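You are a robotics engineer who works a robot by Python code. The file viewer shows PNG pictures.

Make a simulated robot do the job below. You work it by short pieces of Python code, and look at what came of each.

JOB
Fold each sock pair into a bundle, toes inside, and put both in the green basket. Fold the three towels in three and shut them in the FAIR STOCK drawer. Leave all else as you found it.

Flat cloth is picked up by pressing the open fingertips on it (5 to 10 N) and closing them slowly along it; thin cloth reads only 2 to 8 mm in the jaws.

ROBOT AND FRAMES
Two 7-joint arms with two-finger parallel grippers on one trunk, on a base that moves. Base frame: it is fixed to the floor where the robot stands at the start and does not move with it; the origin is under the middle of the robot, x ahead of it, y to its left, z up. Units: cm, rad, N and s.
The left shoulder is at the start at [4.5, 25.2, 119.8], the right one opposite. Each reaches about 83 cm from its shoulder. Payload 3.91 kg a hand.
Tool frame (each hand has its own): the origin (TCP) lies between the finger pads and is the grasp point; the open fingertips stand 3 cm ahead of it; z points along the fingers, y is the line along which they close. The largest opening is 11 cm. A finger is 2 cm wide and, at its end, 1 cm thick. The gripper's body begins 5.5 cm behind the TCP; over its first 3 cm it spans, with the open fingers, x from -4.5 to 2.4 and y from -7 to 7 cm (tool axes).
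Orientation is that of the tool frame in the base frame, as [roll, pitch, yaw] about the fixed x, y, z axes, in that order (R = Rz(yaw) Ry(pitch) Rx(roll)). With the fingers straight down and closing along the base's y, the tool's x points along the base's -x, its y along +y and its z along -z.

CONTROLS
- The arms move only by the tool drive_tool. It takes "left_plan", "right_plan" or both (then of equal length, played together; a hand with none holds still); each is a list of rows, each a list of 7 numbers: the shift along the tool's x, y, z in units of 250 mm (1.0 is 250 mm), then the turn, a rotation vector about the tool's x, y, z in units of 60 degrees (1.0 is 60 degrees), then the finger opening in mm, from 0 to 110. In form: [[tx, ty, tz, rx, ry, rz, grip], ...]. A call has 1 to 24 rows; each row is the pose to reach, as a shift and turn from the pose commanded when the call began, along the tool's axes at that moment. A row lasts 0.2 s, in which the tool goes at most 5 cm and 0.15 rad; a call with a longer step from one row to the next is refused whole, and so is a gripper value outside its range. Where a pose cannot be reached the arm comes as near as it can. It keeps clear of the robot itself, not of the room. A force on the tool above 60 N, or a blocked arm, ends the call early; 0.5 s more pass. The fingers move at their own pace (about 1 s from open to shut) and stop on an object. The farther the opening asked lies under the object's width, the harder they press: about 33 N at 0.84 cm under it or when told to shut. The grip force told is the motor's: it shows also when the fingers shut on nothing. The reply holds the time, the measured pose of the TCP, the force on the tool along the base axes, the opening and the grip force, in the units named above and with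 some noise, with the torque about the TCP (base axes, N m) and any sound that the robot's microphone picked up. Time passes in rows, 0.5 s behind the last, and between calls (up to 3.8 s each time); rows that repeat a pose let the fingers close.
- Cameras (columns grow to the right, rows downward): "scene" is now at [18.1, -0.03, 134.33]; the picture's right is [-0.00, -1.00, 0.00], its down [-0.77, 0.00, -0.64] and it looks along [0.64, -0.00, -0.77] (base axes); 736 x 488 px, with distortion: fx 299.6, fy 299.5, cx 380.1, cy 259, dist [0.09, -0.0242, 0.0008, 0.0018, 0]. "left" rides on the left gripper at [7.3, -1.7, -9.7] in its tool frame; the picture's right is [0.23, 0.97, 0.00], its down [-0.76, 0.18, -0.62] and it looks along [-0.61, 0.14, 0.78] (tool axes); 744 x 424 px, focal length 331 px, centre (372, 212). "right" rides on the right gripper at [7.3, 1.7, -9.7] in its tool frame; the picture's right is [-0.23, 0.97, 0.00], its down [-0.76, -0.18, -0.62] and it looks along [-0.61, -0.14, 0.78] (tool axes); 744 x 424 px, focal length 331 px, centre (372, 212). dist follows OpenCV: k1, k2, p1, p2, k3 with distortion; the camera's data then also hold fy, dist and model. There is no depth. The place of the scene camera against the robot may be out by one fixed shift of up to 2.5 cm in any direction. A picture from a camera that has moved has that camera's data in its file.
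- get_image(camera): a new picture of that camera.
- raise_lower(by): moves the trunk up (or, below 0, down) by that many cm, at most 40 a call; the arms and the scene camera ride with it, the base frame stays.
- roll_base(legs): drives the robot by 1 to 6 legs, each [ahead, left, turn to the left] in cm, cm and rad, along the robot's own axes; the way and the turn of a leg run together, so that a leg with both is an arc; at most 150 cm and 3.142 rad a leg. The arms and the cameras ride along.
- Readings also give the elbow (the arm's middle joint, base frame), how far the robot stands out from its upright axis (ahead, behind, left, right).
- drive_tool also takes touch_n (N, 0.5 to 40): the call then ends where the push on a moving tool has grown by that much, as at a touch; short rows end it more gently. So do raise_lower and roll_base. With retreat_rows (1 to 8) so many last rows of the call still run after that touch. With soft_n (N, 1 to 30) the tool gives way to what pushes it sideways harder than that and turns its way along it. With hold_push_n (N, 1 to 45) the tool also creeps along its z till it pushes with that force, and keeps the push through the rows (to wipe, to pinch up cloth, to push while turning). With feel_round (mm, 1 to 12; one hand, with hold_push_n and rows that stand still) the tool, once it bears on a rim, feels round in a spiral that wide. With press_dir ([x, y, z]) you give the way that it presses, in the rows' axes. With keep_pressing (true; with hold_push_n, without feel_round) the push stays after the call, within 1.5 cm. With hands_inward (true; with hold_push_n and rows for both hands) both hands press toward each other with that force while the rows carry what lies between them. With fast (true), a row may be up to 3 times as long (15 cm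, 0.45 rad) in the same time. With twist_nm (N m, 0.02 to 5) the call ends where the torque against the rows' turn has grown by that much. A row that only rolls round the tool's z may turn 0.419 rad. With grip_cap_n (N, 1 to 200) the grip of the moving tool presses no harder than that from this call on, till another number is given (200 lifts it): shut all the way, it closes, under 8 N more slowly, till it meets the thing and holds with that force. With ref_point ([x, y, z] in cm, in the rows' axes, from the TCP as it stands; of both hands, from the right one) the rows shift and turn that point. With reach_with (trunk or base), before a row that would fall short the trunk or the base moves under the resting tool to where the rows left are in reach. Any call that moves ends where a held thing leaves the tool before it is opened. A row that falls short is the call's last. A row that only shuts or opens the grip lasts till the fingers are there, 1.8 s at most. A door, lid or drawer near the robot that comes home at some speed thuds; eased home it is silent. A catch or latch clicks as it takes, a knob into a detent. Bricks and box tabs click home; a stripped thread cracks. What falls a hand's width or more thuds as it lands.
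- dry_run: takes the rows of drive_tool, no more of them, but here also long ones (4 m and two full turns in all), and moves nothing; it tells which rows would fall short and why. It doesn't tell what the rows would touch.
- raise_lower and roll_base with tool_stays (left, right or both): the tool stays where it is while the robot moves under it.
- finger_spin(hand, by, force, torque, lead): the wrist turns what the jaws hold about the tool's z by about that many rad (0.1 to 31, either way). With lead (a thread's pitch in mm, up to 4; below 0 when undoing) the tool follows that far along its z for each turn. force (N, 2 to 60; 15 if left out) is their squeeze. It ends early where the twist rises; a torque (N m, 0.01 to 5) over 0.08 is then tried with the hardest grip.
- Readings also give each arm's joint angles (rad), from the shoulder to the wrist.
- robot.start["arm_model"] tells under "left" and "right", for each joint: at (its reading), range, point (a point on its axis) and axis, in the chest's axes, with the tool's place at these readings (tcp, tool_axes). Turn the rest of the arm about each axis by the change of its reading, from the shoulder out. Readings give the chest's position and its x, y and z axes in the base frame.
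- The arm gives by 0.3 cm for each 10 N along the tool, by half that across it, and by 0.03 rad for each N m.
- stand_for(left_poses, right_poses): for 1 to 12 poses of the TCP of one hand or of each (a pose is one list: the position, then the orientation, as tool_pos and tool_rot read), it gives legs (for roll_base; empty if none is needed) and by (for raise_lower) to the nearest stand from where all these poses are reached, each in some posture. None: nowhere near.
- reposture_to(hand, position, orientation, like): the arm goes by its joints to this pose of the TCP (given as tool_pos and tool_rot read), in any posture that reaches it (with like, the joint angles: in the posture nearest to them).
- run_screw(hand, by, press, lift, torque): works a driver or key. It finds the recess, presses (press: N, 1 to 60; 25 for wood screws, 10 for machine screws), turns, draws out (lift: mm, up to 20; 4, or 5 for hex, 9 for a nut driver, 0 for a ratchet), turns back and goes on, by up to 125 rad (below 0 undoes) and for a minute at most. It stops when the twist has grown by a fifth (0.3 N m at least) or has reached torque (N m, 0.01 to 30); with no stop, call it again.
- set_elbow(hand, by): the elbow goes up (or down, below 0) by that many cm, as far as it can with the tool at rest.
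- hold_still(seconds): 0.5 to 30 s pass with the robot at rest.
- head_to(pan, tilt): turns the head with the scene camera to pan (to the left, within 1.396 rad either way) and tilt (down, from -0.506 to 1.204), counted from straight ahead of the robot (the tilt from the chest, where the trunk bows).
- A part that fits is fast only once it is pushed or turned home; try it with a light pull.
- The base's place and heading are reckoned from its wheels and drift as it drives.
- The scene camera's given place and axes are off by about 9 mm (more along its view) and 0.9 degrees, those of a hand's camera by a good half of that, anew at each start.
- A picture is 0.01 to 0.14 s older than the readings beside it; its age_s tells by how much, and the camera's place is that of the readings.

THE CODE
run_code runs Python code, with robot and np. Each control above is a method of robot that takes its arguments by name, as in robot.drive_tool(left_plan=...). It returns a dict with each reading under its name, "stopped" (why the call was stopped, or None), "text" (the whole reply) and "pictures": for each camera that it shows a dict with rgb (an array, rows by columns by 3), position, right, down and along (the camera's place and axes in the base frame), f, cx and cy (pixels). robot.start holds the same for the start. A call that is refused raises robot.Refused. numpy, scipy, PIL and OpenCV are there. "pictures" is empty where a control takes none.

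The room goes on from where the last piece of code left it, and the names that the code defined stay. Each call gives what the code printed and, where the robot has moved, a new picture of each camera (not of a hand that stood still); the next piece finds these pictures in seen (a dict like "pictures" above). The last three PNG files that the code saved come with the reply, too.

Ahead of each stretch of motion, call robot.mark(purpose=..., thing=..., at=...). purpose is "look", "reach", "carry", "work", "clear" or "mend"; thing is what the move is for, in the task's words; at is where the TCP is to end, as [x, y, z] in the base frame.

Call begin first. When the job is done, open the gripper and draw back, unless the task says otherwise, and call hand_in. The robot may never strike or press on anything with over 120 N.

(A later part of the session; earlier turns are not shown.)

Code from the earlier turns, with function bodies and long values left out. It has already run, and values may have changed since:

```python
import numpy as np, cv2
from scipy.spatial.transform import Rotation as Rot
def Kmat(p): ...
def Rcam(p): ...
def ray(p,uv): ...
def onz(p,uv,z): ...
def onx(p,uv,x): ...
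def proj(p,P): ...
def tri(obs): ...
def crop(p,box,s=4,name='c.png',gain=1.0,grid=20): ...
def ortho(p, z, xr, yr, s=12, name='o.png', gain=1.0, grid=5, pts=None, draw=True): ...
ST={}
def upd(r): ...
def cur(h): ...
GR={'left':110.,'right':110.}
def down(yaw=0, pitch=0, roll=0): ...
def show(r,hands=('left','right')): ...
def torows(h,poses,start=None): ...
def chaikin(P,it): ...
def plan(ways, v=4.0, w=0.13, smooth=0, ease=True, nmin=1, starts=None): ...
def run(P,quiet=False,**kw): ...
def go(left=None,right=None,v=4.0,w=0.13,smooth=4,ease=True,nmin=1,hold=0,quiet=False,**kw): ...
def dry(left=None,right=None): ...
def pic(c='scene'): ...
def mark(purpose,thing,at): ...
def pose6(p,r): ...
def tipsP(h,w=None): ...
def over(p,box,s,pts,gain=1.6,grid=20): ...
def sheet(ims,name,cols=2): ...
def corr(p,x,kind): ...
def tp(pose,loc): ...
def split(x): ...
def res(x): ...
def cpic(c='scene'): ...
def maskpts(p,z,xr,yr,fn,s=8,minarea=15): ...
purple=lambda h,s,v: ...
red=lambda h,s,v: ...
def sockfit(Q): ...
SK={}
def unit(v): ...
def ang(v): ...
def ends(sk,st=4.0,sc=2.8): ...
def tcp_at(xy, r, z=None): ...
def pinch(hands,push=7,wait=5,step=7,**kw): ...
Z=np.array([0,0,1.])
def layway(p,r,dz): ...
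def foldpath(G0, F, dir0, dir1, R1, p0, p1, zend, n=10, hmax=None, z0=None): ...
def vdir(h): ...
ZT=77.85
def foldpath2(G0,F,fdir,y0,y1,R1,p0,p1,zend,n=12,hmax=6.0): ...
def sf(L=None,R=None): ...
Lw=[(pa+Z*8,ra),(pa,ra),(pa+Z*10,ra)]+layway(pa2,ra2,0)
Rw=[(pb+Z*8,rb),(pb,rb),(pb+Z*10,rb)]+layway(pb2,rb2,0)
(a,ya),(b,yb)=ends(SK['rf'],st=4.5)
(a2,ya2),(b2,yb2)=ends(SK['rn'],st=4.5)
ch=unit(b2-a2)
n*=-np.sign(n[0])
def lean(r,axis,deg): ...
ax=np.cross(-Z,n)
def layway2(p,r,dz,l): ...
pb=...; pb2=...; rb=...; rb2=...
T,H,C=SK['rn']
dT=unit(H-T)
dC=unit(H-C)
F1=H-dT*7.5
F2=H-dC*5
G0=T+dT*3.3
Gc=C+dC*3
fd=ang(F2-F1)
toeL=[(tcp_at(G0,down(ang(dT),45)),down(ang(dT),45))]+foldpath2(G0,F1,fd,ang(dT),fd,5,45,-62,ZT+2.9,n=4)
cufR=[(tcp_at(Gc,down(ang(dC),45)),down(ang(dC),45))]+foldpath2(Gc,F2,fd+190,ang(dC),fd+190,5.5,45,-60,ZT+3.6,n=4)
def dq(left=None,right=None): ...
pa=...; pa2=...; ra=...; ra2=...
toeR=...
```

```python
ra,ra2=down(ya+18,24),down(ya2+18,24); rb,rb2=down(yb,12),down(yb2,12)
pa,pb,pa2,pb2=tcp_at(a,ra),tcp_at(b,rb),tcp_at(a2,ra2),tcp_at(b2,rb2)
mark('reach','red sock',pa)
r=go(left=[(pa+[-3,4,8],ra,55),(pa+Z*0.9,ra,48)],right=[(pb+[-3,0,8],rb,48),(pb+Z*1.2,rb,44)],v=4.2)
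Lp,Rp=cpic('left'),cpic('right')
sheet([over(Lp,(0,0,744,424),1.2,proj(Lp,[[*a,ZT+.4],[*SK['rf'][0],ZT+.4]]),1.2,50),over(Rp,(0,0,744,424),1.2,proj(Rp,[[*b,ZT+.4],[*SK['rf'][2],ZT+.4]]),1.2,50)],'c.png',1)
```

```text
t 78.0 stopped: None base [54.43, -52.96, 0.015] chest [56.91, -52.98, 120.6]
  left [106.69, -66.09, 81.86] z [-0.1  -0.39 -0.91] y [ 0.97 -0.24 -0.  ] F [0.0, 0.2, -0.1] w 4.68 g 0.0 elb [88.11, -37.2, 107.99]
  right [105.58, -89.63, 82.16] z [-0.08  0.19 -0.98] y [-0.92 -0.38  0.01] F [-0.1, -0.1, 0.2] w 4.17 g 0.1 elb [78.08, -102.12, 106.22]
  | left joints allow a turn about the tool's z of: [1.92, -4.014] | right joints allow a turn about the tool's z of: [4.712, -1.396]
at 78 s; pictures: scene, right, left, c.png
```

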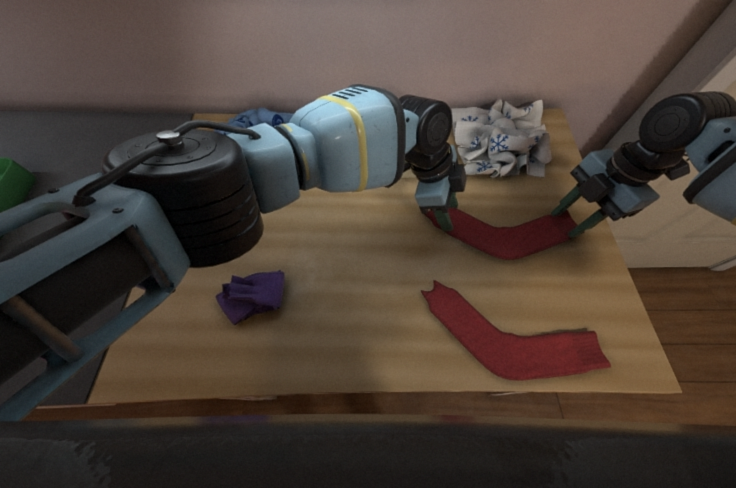

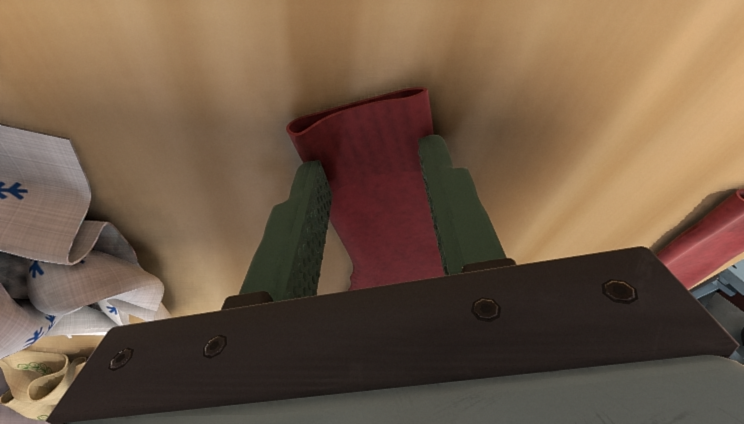

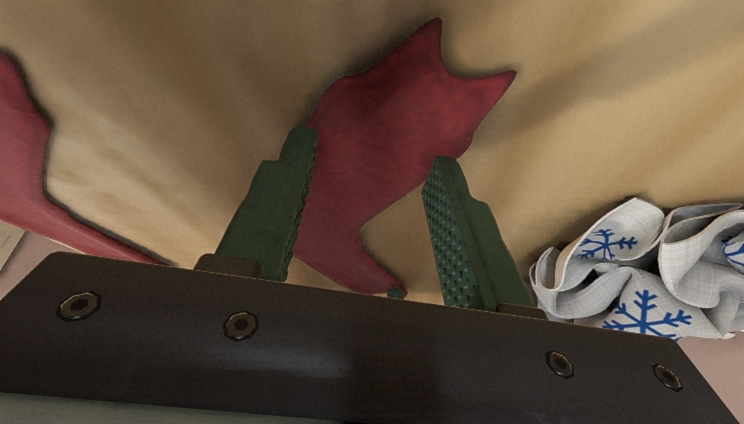

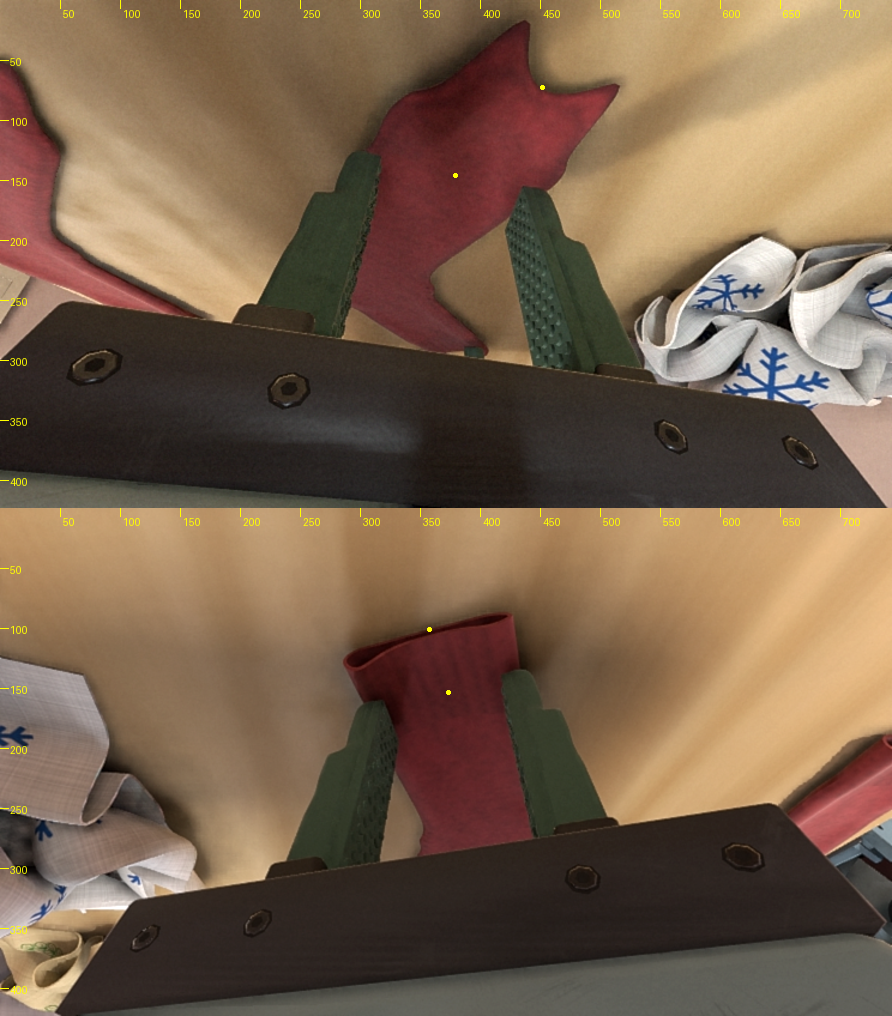

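```python
r=pinch(['left','right'],push=6,wait=3,step=9)
if min(ST['left_width'],ST['right_width'])>0.25:
    mark('carry','red sock',pa2)
    def way(p,r,p2,r2,dz,l): return [(p+[-3,0,10.5+dz],r),(p2+n*7.6+Z*(10.6+dz),lean(r2,ax,l))]+layway2(p2,r2,dz,l)[1:2]
    r=go(left=way(pa,ra,pa2,ra2,0,0),right=way(pb,rb,pb2,rb2,0.4,22),v=2.6,smooth=3)
S=cpic(); crop(S,(380,200,720,420),4,'c.png',1.5)
```

```text
t 90.2 stopped: None base [54.43, -52.96, 0.015] chest [56.84, -52.93, 120.6]
  left [106.58, -66.67, 81.02] z [-0.1  -0.4  -0.91] y [ 0.97 -0.24  0.  ] F [0.1, 0.0, 6.8] w 0.39 g 3.9 elb [87.49, -38.5, 107.5]
  right [105.5, -89.41, 81.47] z [-0.08  0.19 -0.98] y [-0.92 -0.38 -0.  ] F [-0.6, -0.4, 5.8] w 0.42 g 7.4 elb [78.11, -101.9, 105.89]
  | left joints allow a turn about the tool's z of: [1.92, -4.014] | right joints allow a turn about the tool's z of: [4.712, -1.396]
t 94.1 stopped: None base [54.43, -52.96, 0.015] chest [56.97, -52.99, 120.47]
  left [80.44, -62.26, 88.51] z [-0.2  -0.36 -0.91] y [ 0.88 -0.47 -0.01] F [0.0, 0.1, -0.2] w 0.28 g 33.5 elb [90.4, -25.61, 110.51]
  right [73.11, -84.68, 89.02] z [-0.37  0.32 -0.87] y [-0.93 -0.16  0.34] F [-0.4, -0.5, 0.3] w 0.42 g 6.7 elb [61.81, -111.51, 119.19]
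  | left joints allow a turn about the tool's z of: [2.793, -3.84] | right joints allow a turn about the tool's z of: [3.84, -1.92]
at 94 s; pictures: scene, right, left, c.png
```

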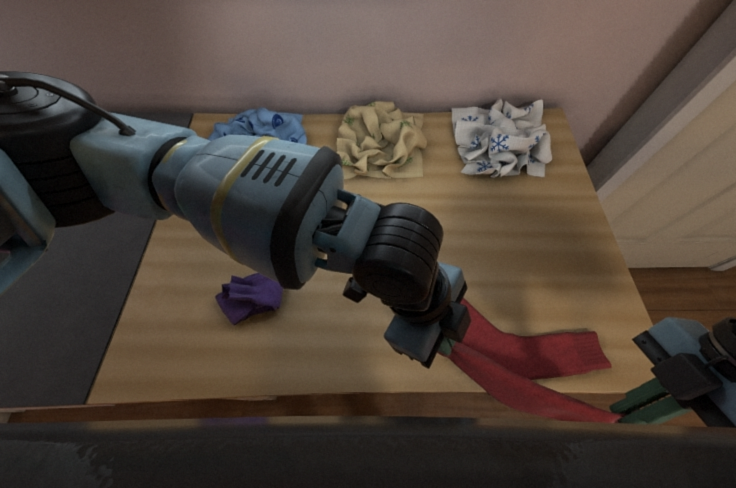

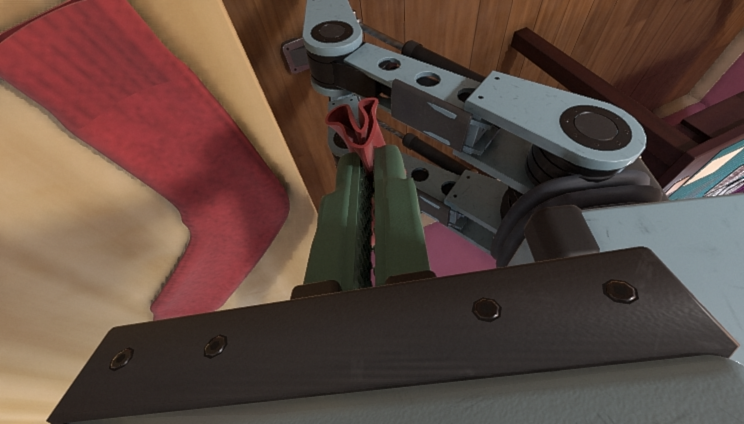

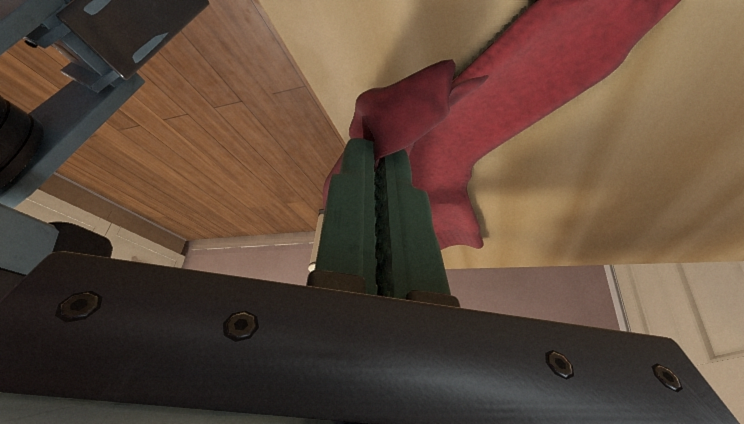

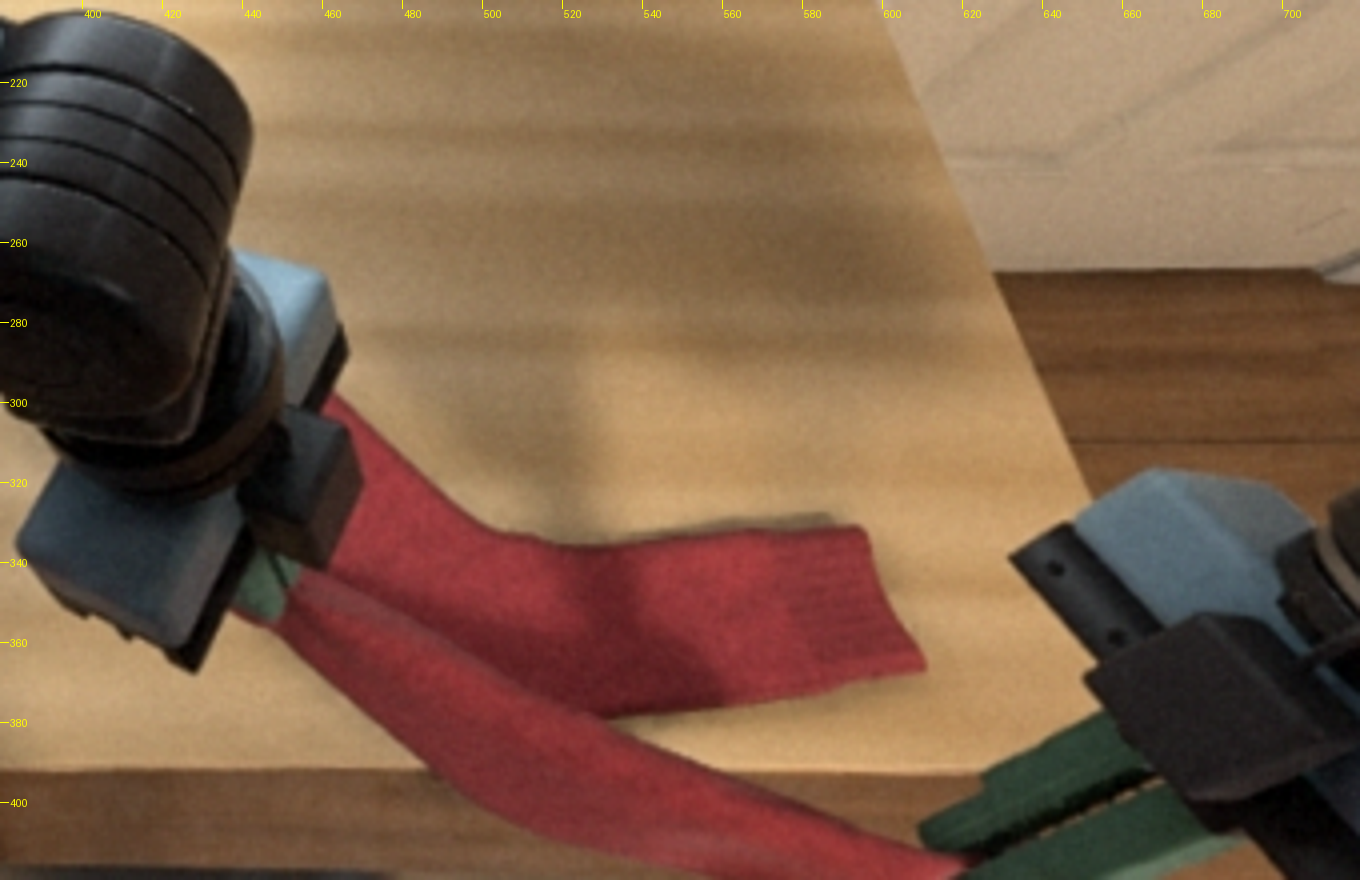

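```python
def way(p2,r2,dz,l): return [(p2+n*6.8+Z*(7.0+dz),lean(r2,ax,l*0.9)),(p2+n*0.8+Z*(1.6+dz),lean(r2,ax,l*0.1)),(p2+Z*(0.9+dz),r2)]
r=go(left=way(pa2,ra2,0,0),right=way(pb2,rb2,0.4,22),v=1.6,smooth=1.5)
S=cpic(); ortho(S,ZT+.8,(70,105),(-100,-55),22,'c.png',1.5)
```

```text
t 97.0 stopped: None base [54.43, -52.96, 0.015] chest [56.95, -53.0, 120.52]
  left [88.57, -64.68, 81.95] z [-0.19 -0.35 -0.92] y [ 0.88 -0.48  0.  ] F [-0.1, -0.1, 0.1] w 0.28 g 32.9 elb [89.51, -28.31, 107.7]
  right [81.43, -87.25, 82.18] z [-0.03  0.21 -0.98] y [-0.99 -0.15  0.  ] F [-0.7, -0.2, 0.9] w 0.42 g 7.4 elb [63.39, -110.97, 115.29]
  | left joints allow a turn about the tool's z of: [2.269, -3.665] | right joints allow a turn about the tool's z of: [3.84, -2.094]
at 97 s; pictures: scene, right, left, c.png
```

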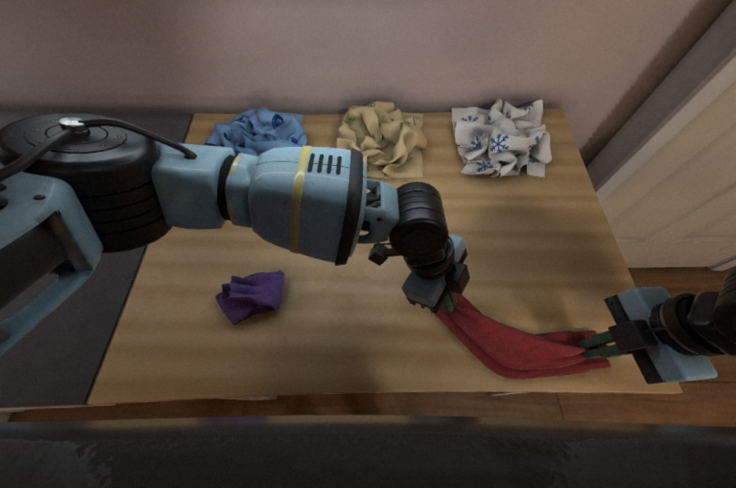

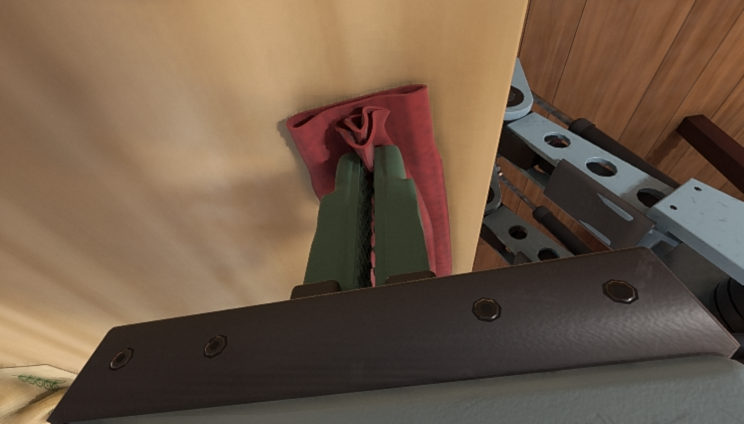

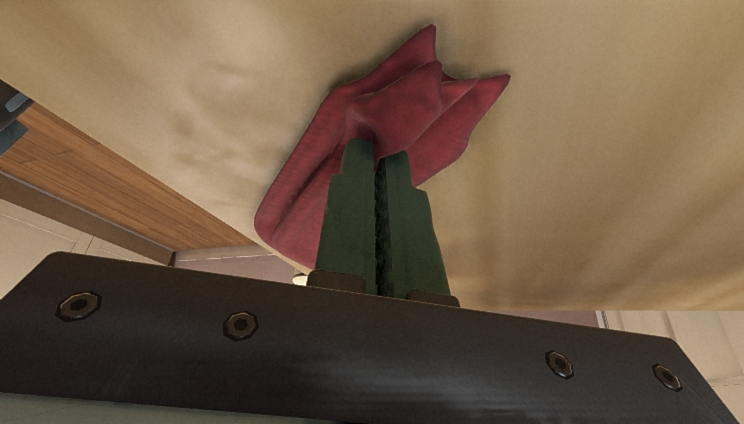

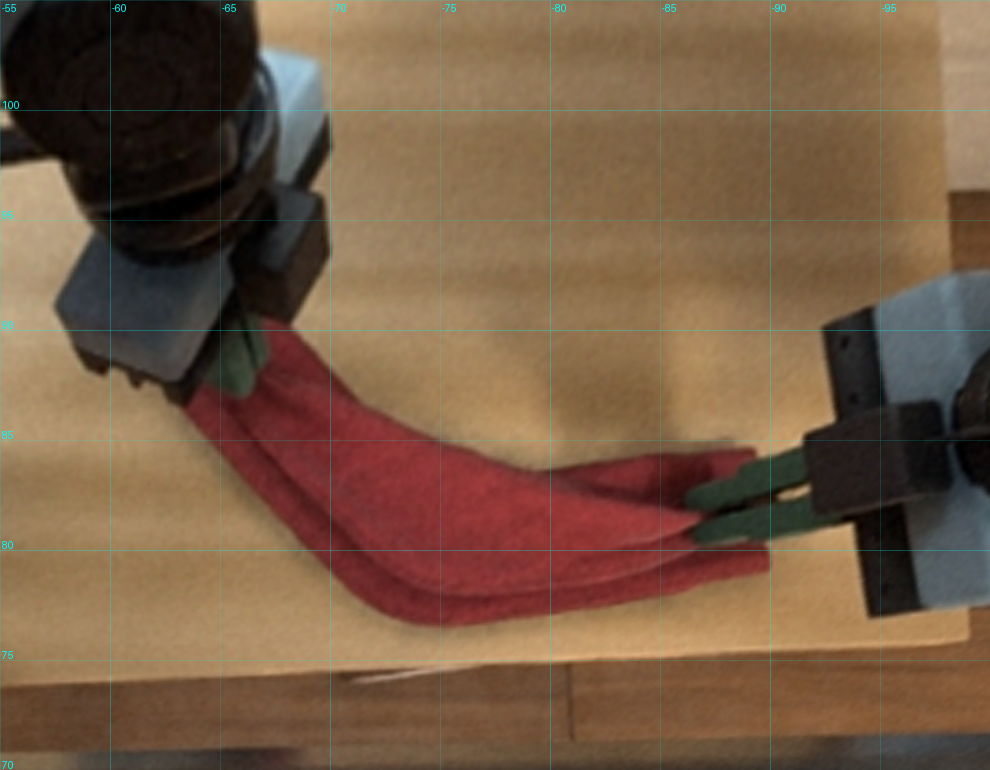

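```python
mark('clear','red sock',[88,-27,92])
r=go(left=[(None,None,45)],right=[(None,None,45)],nmin=2,quiet=True)
T,H,C=SK['rn']; dT=unit(H-T); dC=unit(H-C); F1=H-dT*8.0; G0=T+dT*3.5
y0=ang(dT)+180+4; rg=down(y0,-54); pg=tcp_at(G0,rg)
pl,_=cur('left'); pr,_=cur('right')
Lw=[(pl+[0,1,6],None,60),([88.5,-40,92],down(-90,15),85),([88.3,-24,92],down(-72,10),100)]
Rw=[(pr+[0,0,5],None,60),(pg+[-5,-10,9],down(65,-15),75),(pg+Z*3,rg,82)]
mark('reach','red sock pair toes',pg)
r=go(left=Lw,right=Rw,v=4.5,smooth=4)
Rp=cpic('right'); over(Rp,(0,0,744,424),1.5,proj(Rp,[[*G0,ZT+.6],[*F1,ZT+.6]]),1.4,50).save('c2.png')
```

```text
t 101.3 stopped: None base [54.43, -52.97, 0.015] chest [56.94, -53.01, 120.57]
  left [88.32, -23.98, 92.03] z [ 0.05 -0.17 -0.98] y [0.95 0.3  0.  ] F [0.2, 0.1, 0.0] w 9.86 g 0.3 elb [69.92, 3.49, 118.4]
  right [90.46, -63.37, 83.39] z [-0.55 -0.59 -0.59] y [-0.73  0.68  0.  ] F [0.9, -0.3, -1.2] w 8.23 g 0.1 elb [90.41, -78.01, 107.71]
  | left joints allow a turn about the tool's z of: [2.793, -3.142] | right joints allow a turn about the tool's z of: [2.618, -3.491]
at 101 s; pictures: scene, right, left, c2.png
```

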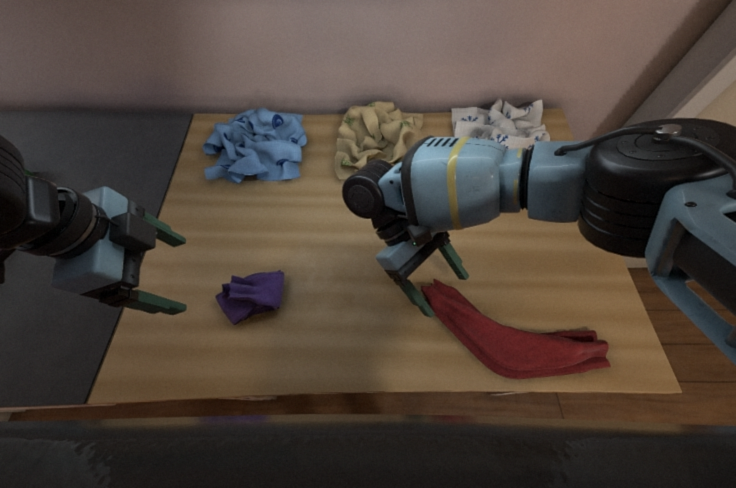

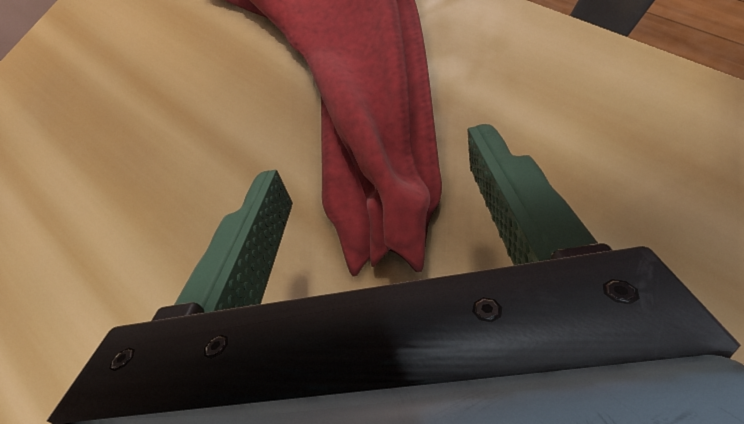

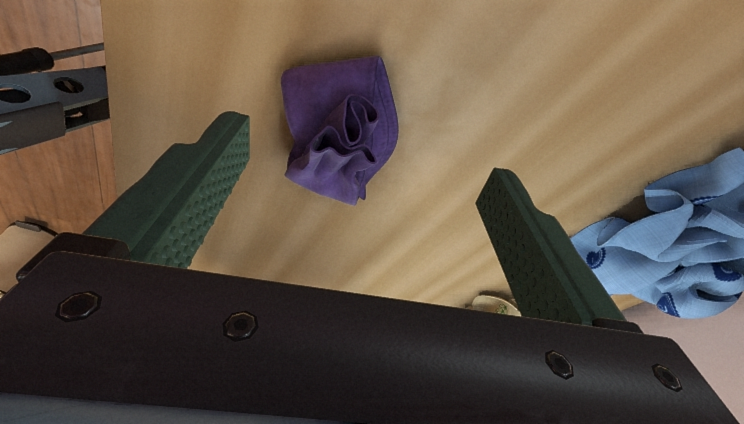

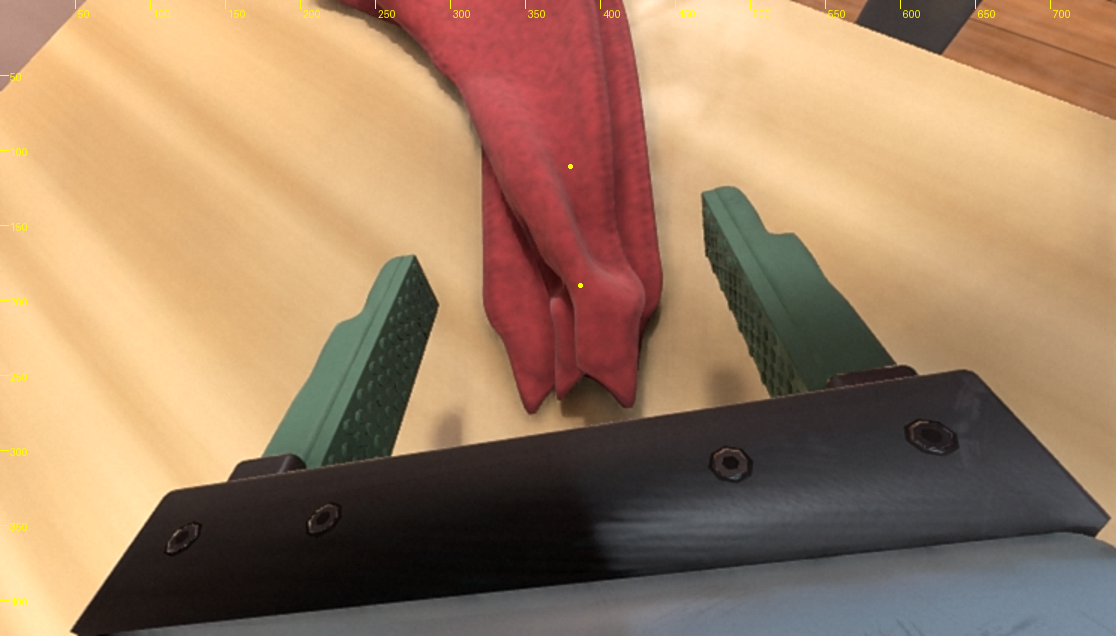

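```python
fd=-110
fp=foldpath2(G0,F1,fd,y0,fd+180,5.0,-54,52,ZT+3.1,hmax=6.0)
print(dq(right=[(pg,rg)]+fp))
r=go(right=[(pg+Z*0.7,rg,78)],v=1.6,quiet=True)
r=pinch(['right'],push=4,wait=3,step=12,press_dir=vdir('right'))
print('tip z',(cur('right')[0]+cur('right')[1].apply([-1,0,3]))[2])
if ST['right_width']>0.5:
    mark('work','red sock pair',fp[-1][0])
    r=go(right=fp,v=2.2,smooth=0)
S=cpic(); crop(S,(400,260,680,420),5,'c.png',1.6)
```

```text
OK
t 110.5 stopped: None base [54.43, -52.96, 0.015] chest [56.95, -52.97, 120.52]
  right [90.4, -63.28, 80.71] z [-0.55 -0.6  -0.58] y [-0.74  0.68  0.  ] F [0.5, 1.8, 2.5] w 0.67 g 11.1 elb [90.09, -76.49, 107.01]
  | right joints allow a turn about the tool's z of: [2.618, -3.316]
tip z 78.14782352669562
t 114.3 stopped: None base [54.43, -52.96, 0.015] chest [57.0, -52.97, 120.51]
  right [82.92, -74.69, 82.07] z [ 0.27  0.74 -0.61] y [-0.94  0.34 -0.  ] F [-0.4, -1.0, 3.4] w 0.67 g 10.8 elb [67.91, -109.89, 113.99]
  | right joints allow a turn about the tool's z of: [3.665, -5.236]
at 114 s; pictures: scene, right, c.png
```

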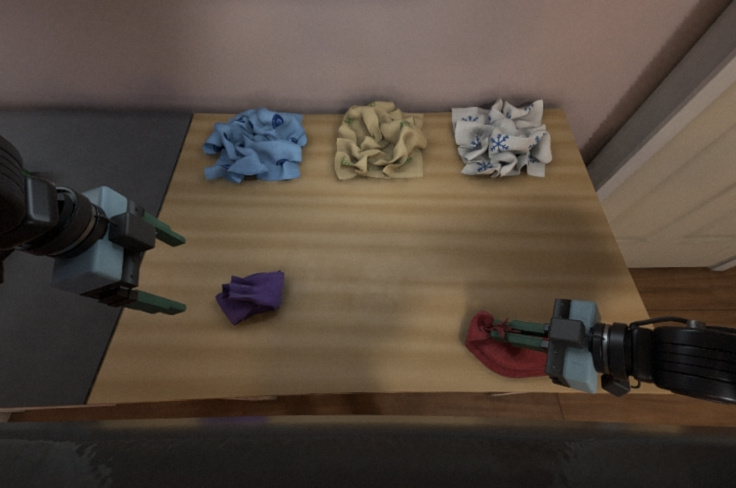

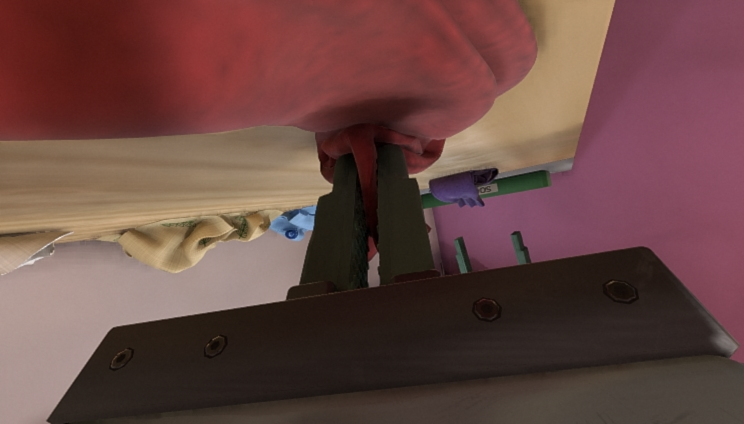

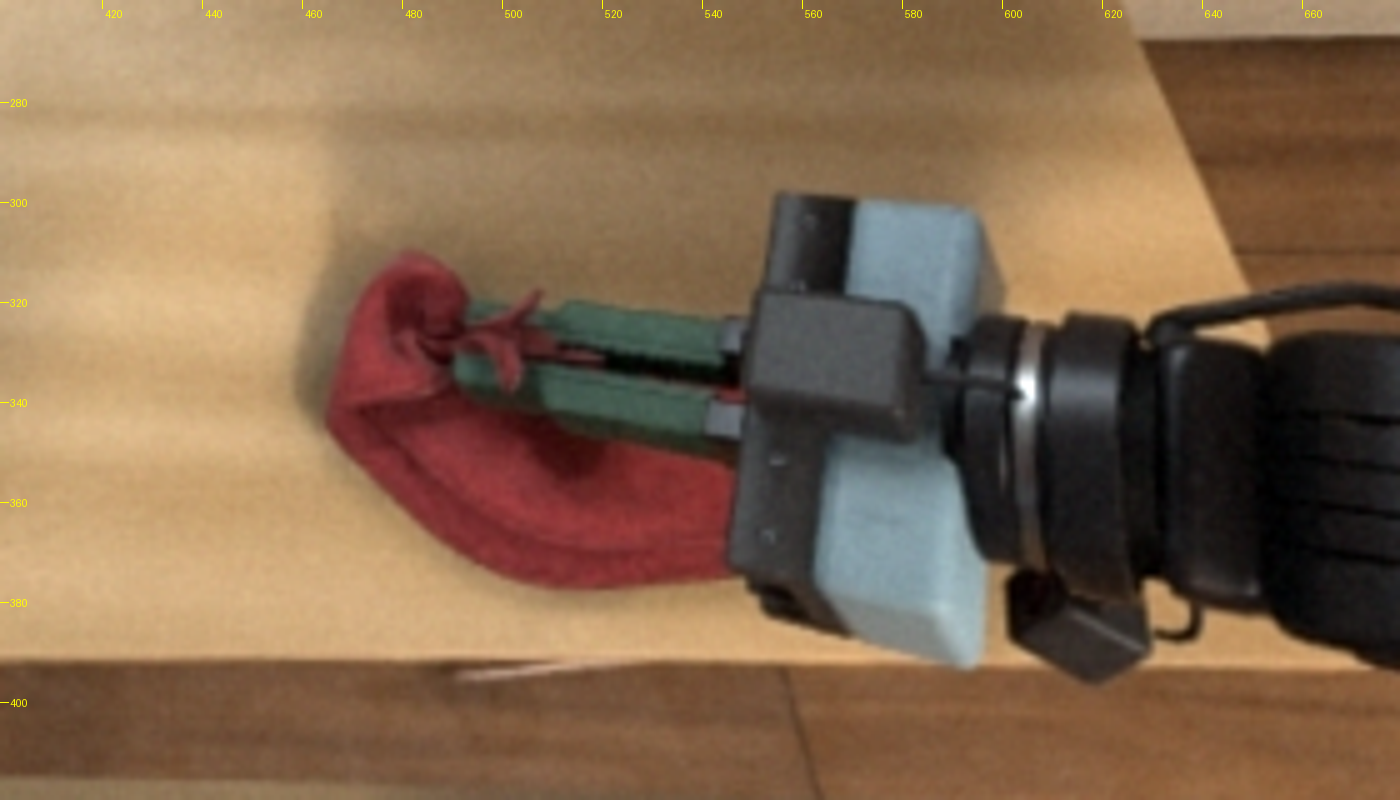

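```python
pr,rr=cur('right'); d=np.array([np.cos(np.radians(-112)),np.sin(np.radians(-112)),0])
g=pr+2.1*rr.as_matrix()[:,2]; r1=down(66,46); p1=g+d*0.9+[-0.6,0,0.1]-2.1*r1.as_matrix()[:,2]
r=go(right=[(p1,r1,0)],v=1.0,quiet=True)
mark('clear','red sock pair',[81.5,-88,86])
r=go(right=[(p1+d*0.5+Z*0.2,None,22),(p1+d*4.0+Z*1.2,None,44)],v=1.2,quiet=True)
Gc=C+dC*2.8; rg=down(ang(dC),42); pg=tcp_at(Gc,rg)
mark('reach','red sock pair cuffs',pg)
r=go(right=[(p1+d*5+Z*5,down(72,44),60),(pg+Z*4.5,rg,78)],v=3,smooth=2)
S=cpic(); ortho(S,ZT+1.5,(70,100),(-100,-60),26,'c.png',1.6)
```

```text
t 118.4 stopped: None base [54.43, -52.96, 0.015] chest [56.96, -52.99, 120.51]
  right [81.58, -88.68, 85.26] z [-0.1   0.67 -0.74] y [-0.99 -0.15 -0.  ] F [-0.3, -1.2, 0.8] w 7.81 g 0.1 elb [61.1, -111.5, 118.1]
  | right joints allow a turn about the tool's z of: [4.712, -1.222]
at 118 s; pictures: scene, right, c.png
```

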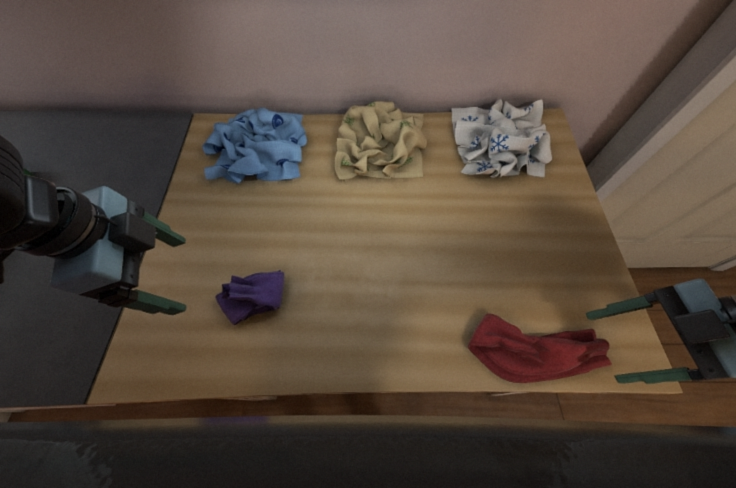

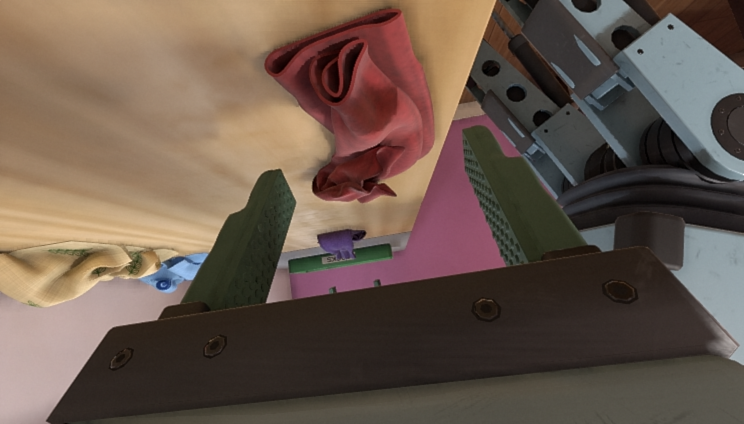

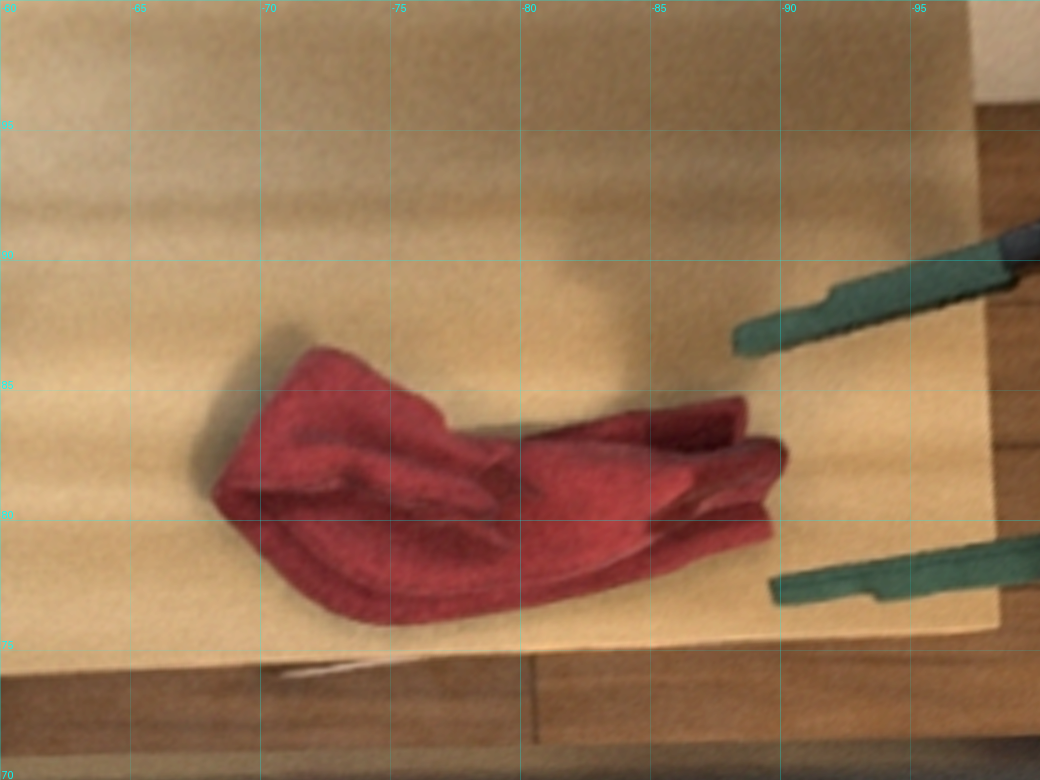

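```python
Gc=np.array([81.3,-86.3]); F2=np.array([80.3,-79.9]); rg=down(98,43); pg=tcp_at(Gc,rg)
fp=foldpath2(Gc,F2,79,98,80,5.8,43,-60,ZT+3.8,hmax=7.2)
t=dq(right=[(pg,rg)]+fp); print(t)
if t=='OK':
    r=go(right=[(pg+Z*0.8,rg,74)],v=1.6,quiet=True)
    r=pinch(['right'],push=4,wait=3,step=12,press_dir=vdir('right'))
    if ST['right_width']>0.5:
        mark('work','red sock pair',fp[-1][0])
        r=go(right=fp,v=2.2,smooth=0)
S=cpic(); crop(S,(400,260,680,420),5,'c.png',1.6)
```

```text
OK
t 132.1 stopped: None base [54.43, -52.96, 0.015] chest [56.95, -52.98, 120.51]
  right [81.6, -88.35, 81.08] z [-0.09  0.68 -0.73] y [-0.99 -0.13  0.  ] F [-0.7, -1.2, 4.4] w 0.76 g 8.8 elb [64.1, -111.09, 117.0]
  | right joints allow a turn about the tool's z of: [4.887, -1.047]
t 135.7 stopped: None base [54.43, -52.97, 0.015] chest [56.95, -53.03, 120.55]
  right [81.62, -72.38, 82.62] z [-0.15 -0.86 -0.5 ] y [-0.99  0.17 -0.  ] F [1.6, 0.5, -0.1] w 0.73 g 8.1 elb [91.5, -79.39, 111.01]
  | right joints allow a turn about the tool's z of: [2.443, -3.491]
at 136 s; pictures: scene, right, c.png
```

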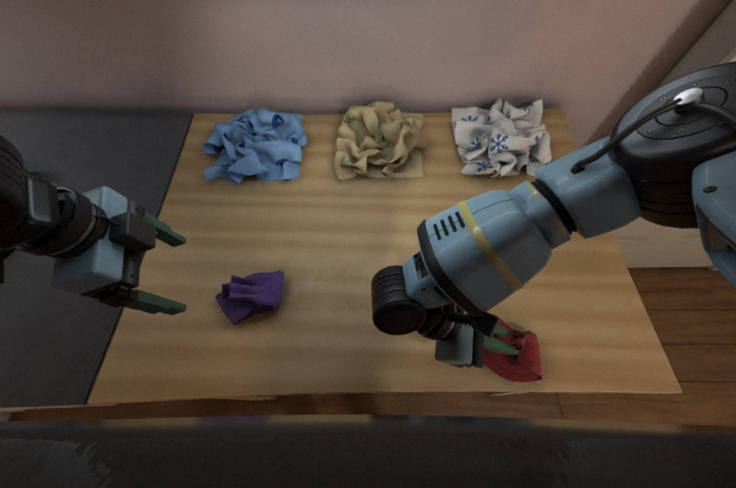

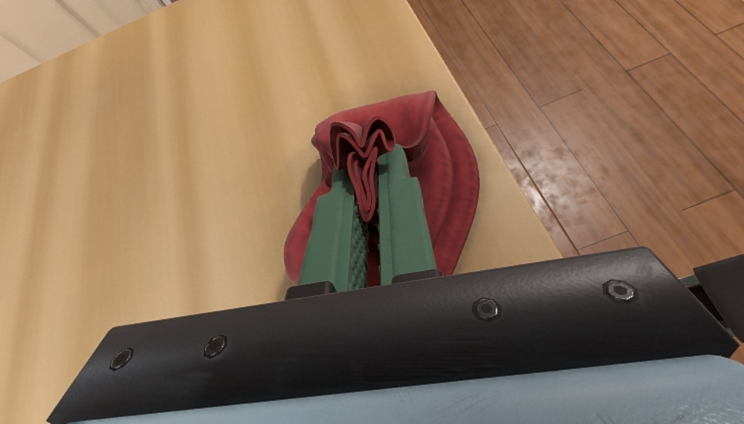

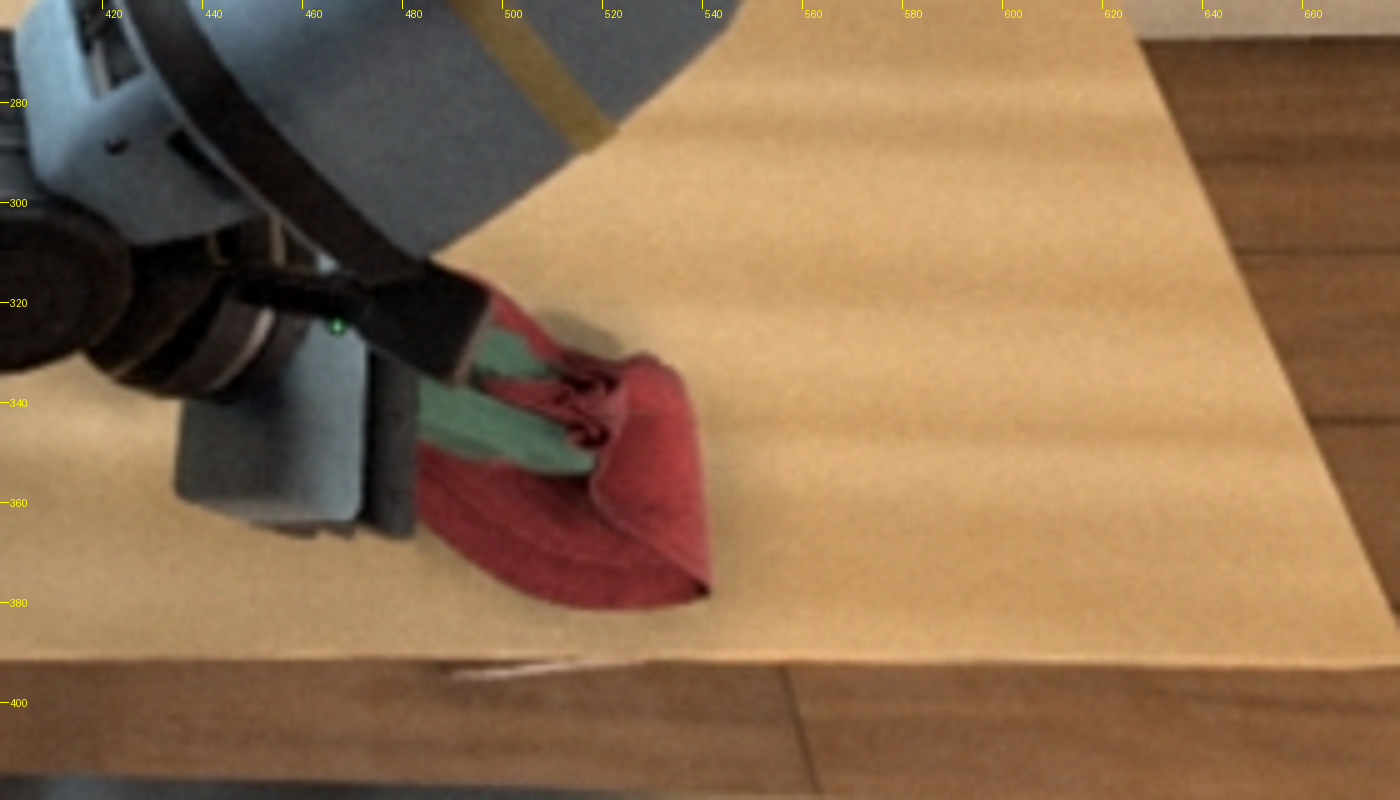

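```python
pr,rr=cur('right'); d=np.array([np.cos(np.radians(84)),np.sin(np.radians(84)),0])
p1=pr+d*0.8-Z*0.4
r=go(right=[(p1,None,0)],v=1.0,quiet=True)
mark('clear','red sock bundle',[82,-77,90])
r=go(right=[(p1+d*0.5+Z*0.1,None,22),(p1+d*3.8+Z*1.0,None,44)],v=1.2,quiet=True)
r=go(right=[(p1+d*4.0+Z*5.5,down(78,-38),70),([81.5,-77,90],down(72,5),105)],v=3.5,smooth=3)
S=cpic(); ortho(S,ZT+1.8,(70,95),(-90,-60),34,'c.png',1.6)
Rp=cpic('right'); crop(Rp,(240,0,520,240),4,'c2.png',1.3)
```

```text
t 140.0 stopped: None base [54.43, -52.96, 0.015] chest [56.96, -52.99, 120.52]
  right [81.81, -75.34, 89.53] z [-0.01 -0.04 -1.  ] y [-0.96  0.3  -0.  ] F [0.1, -0.1, 0.1] w 10.19 g 0.2 elb [80.98, -103.5, 119.2]
  | right hand out of reach, approached as far as the arm can: row 9 (row 9: joint 4 at its end (1 is at the shoulder); short by 0.9 cm and 0.07 rad) | right joints allow a turn about the tool's z of: [2.793, -3.491]
at 140 s; pictures: scene, right, c.png, c2.png
```

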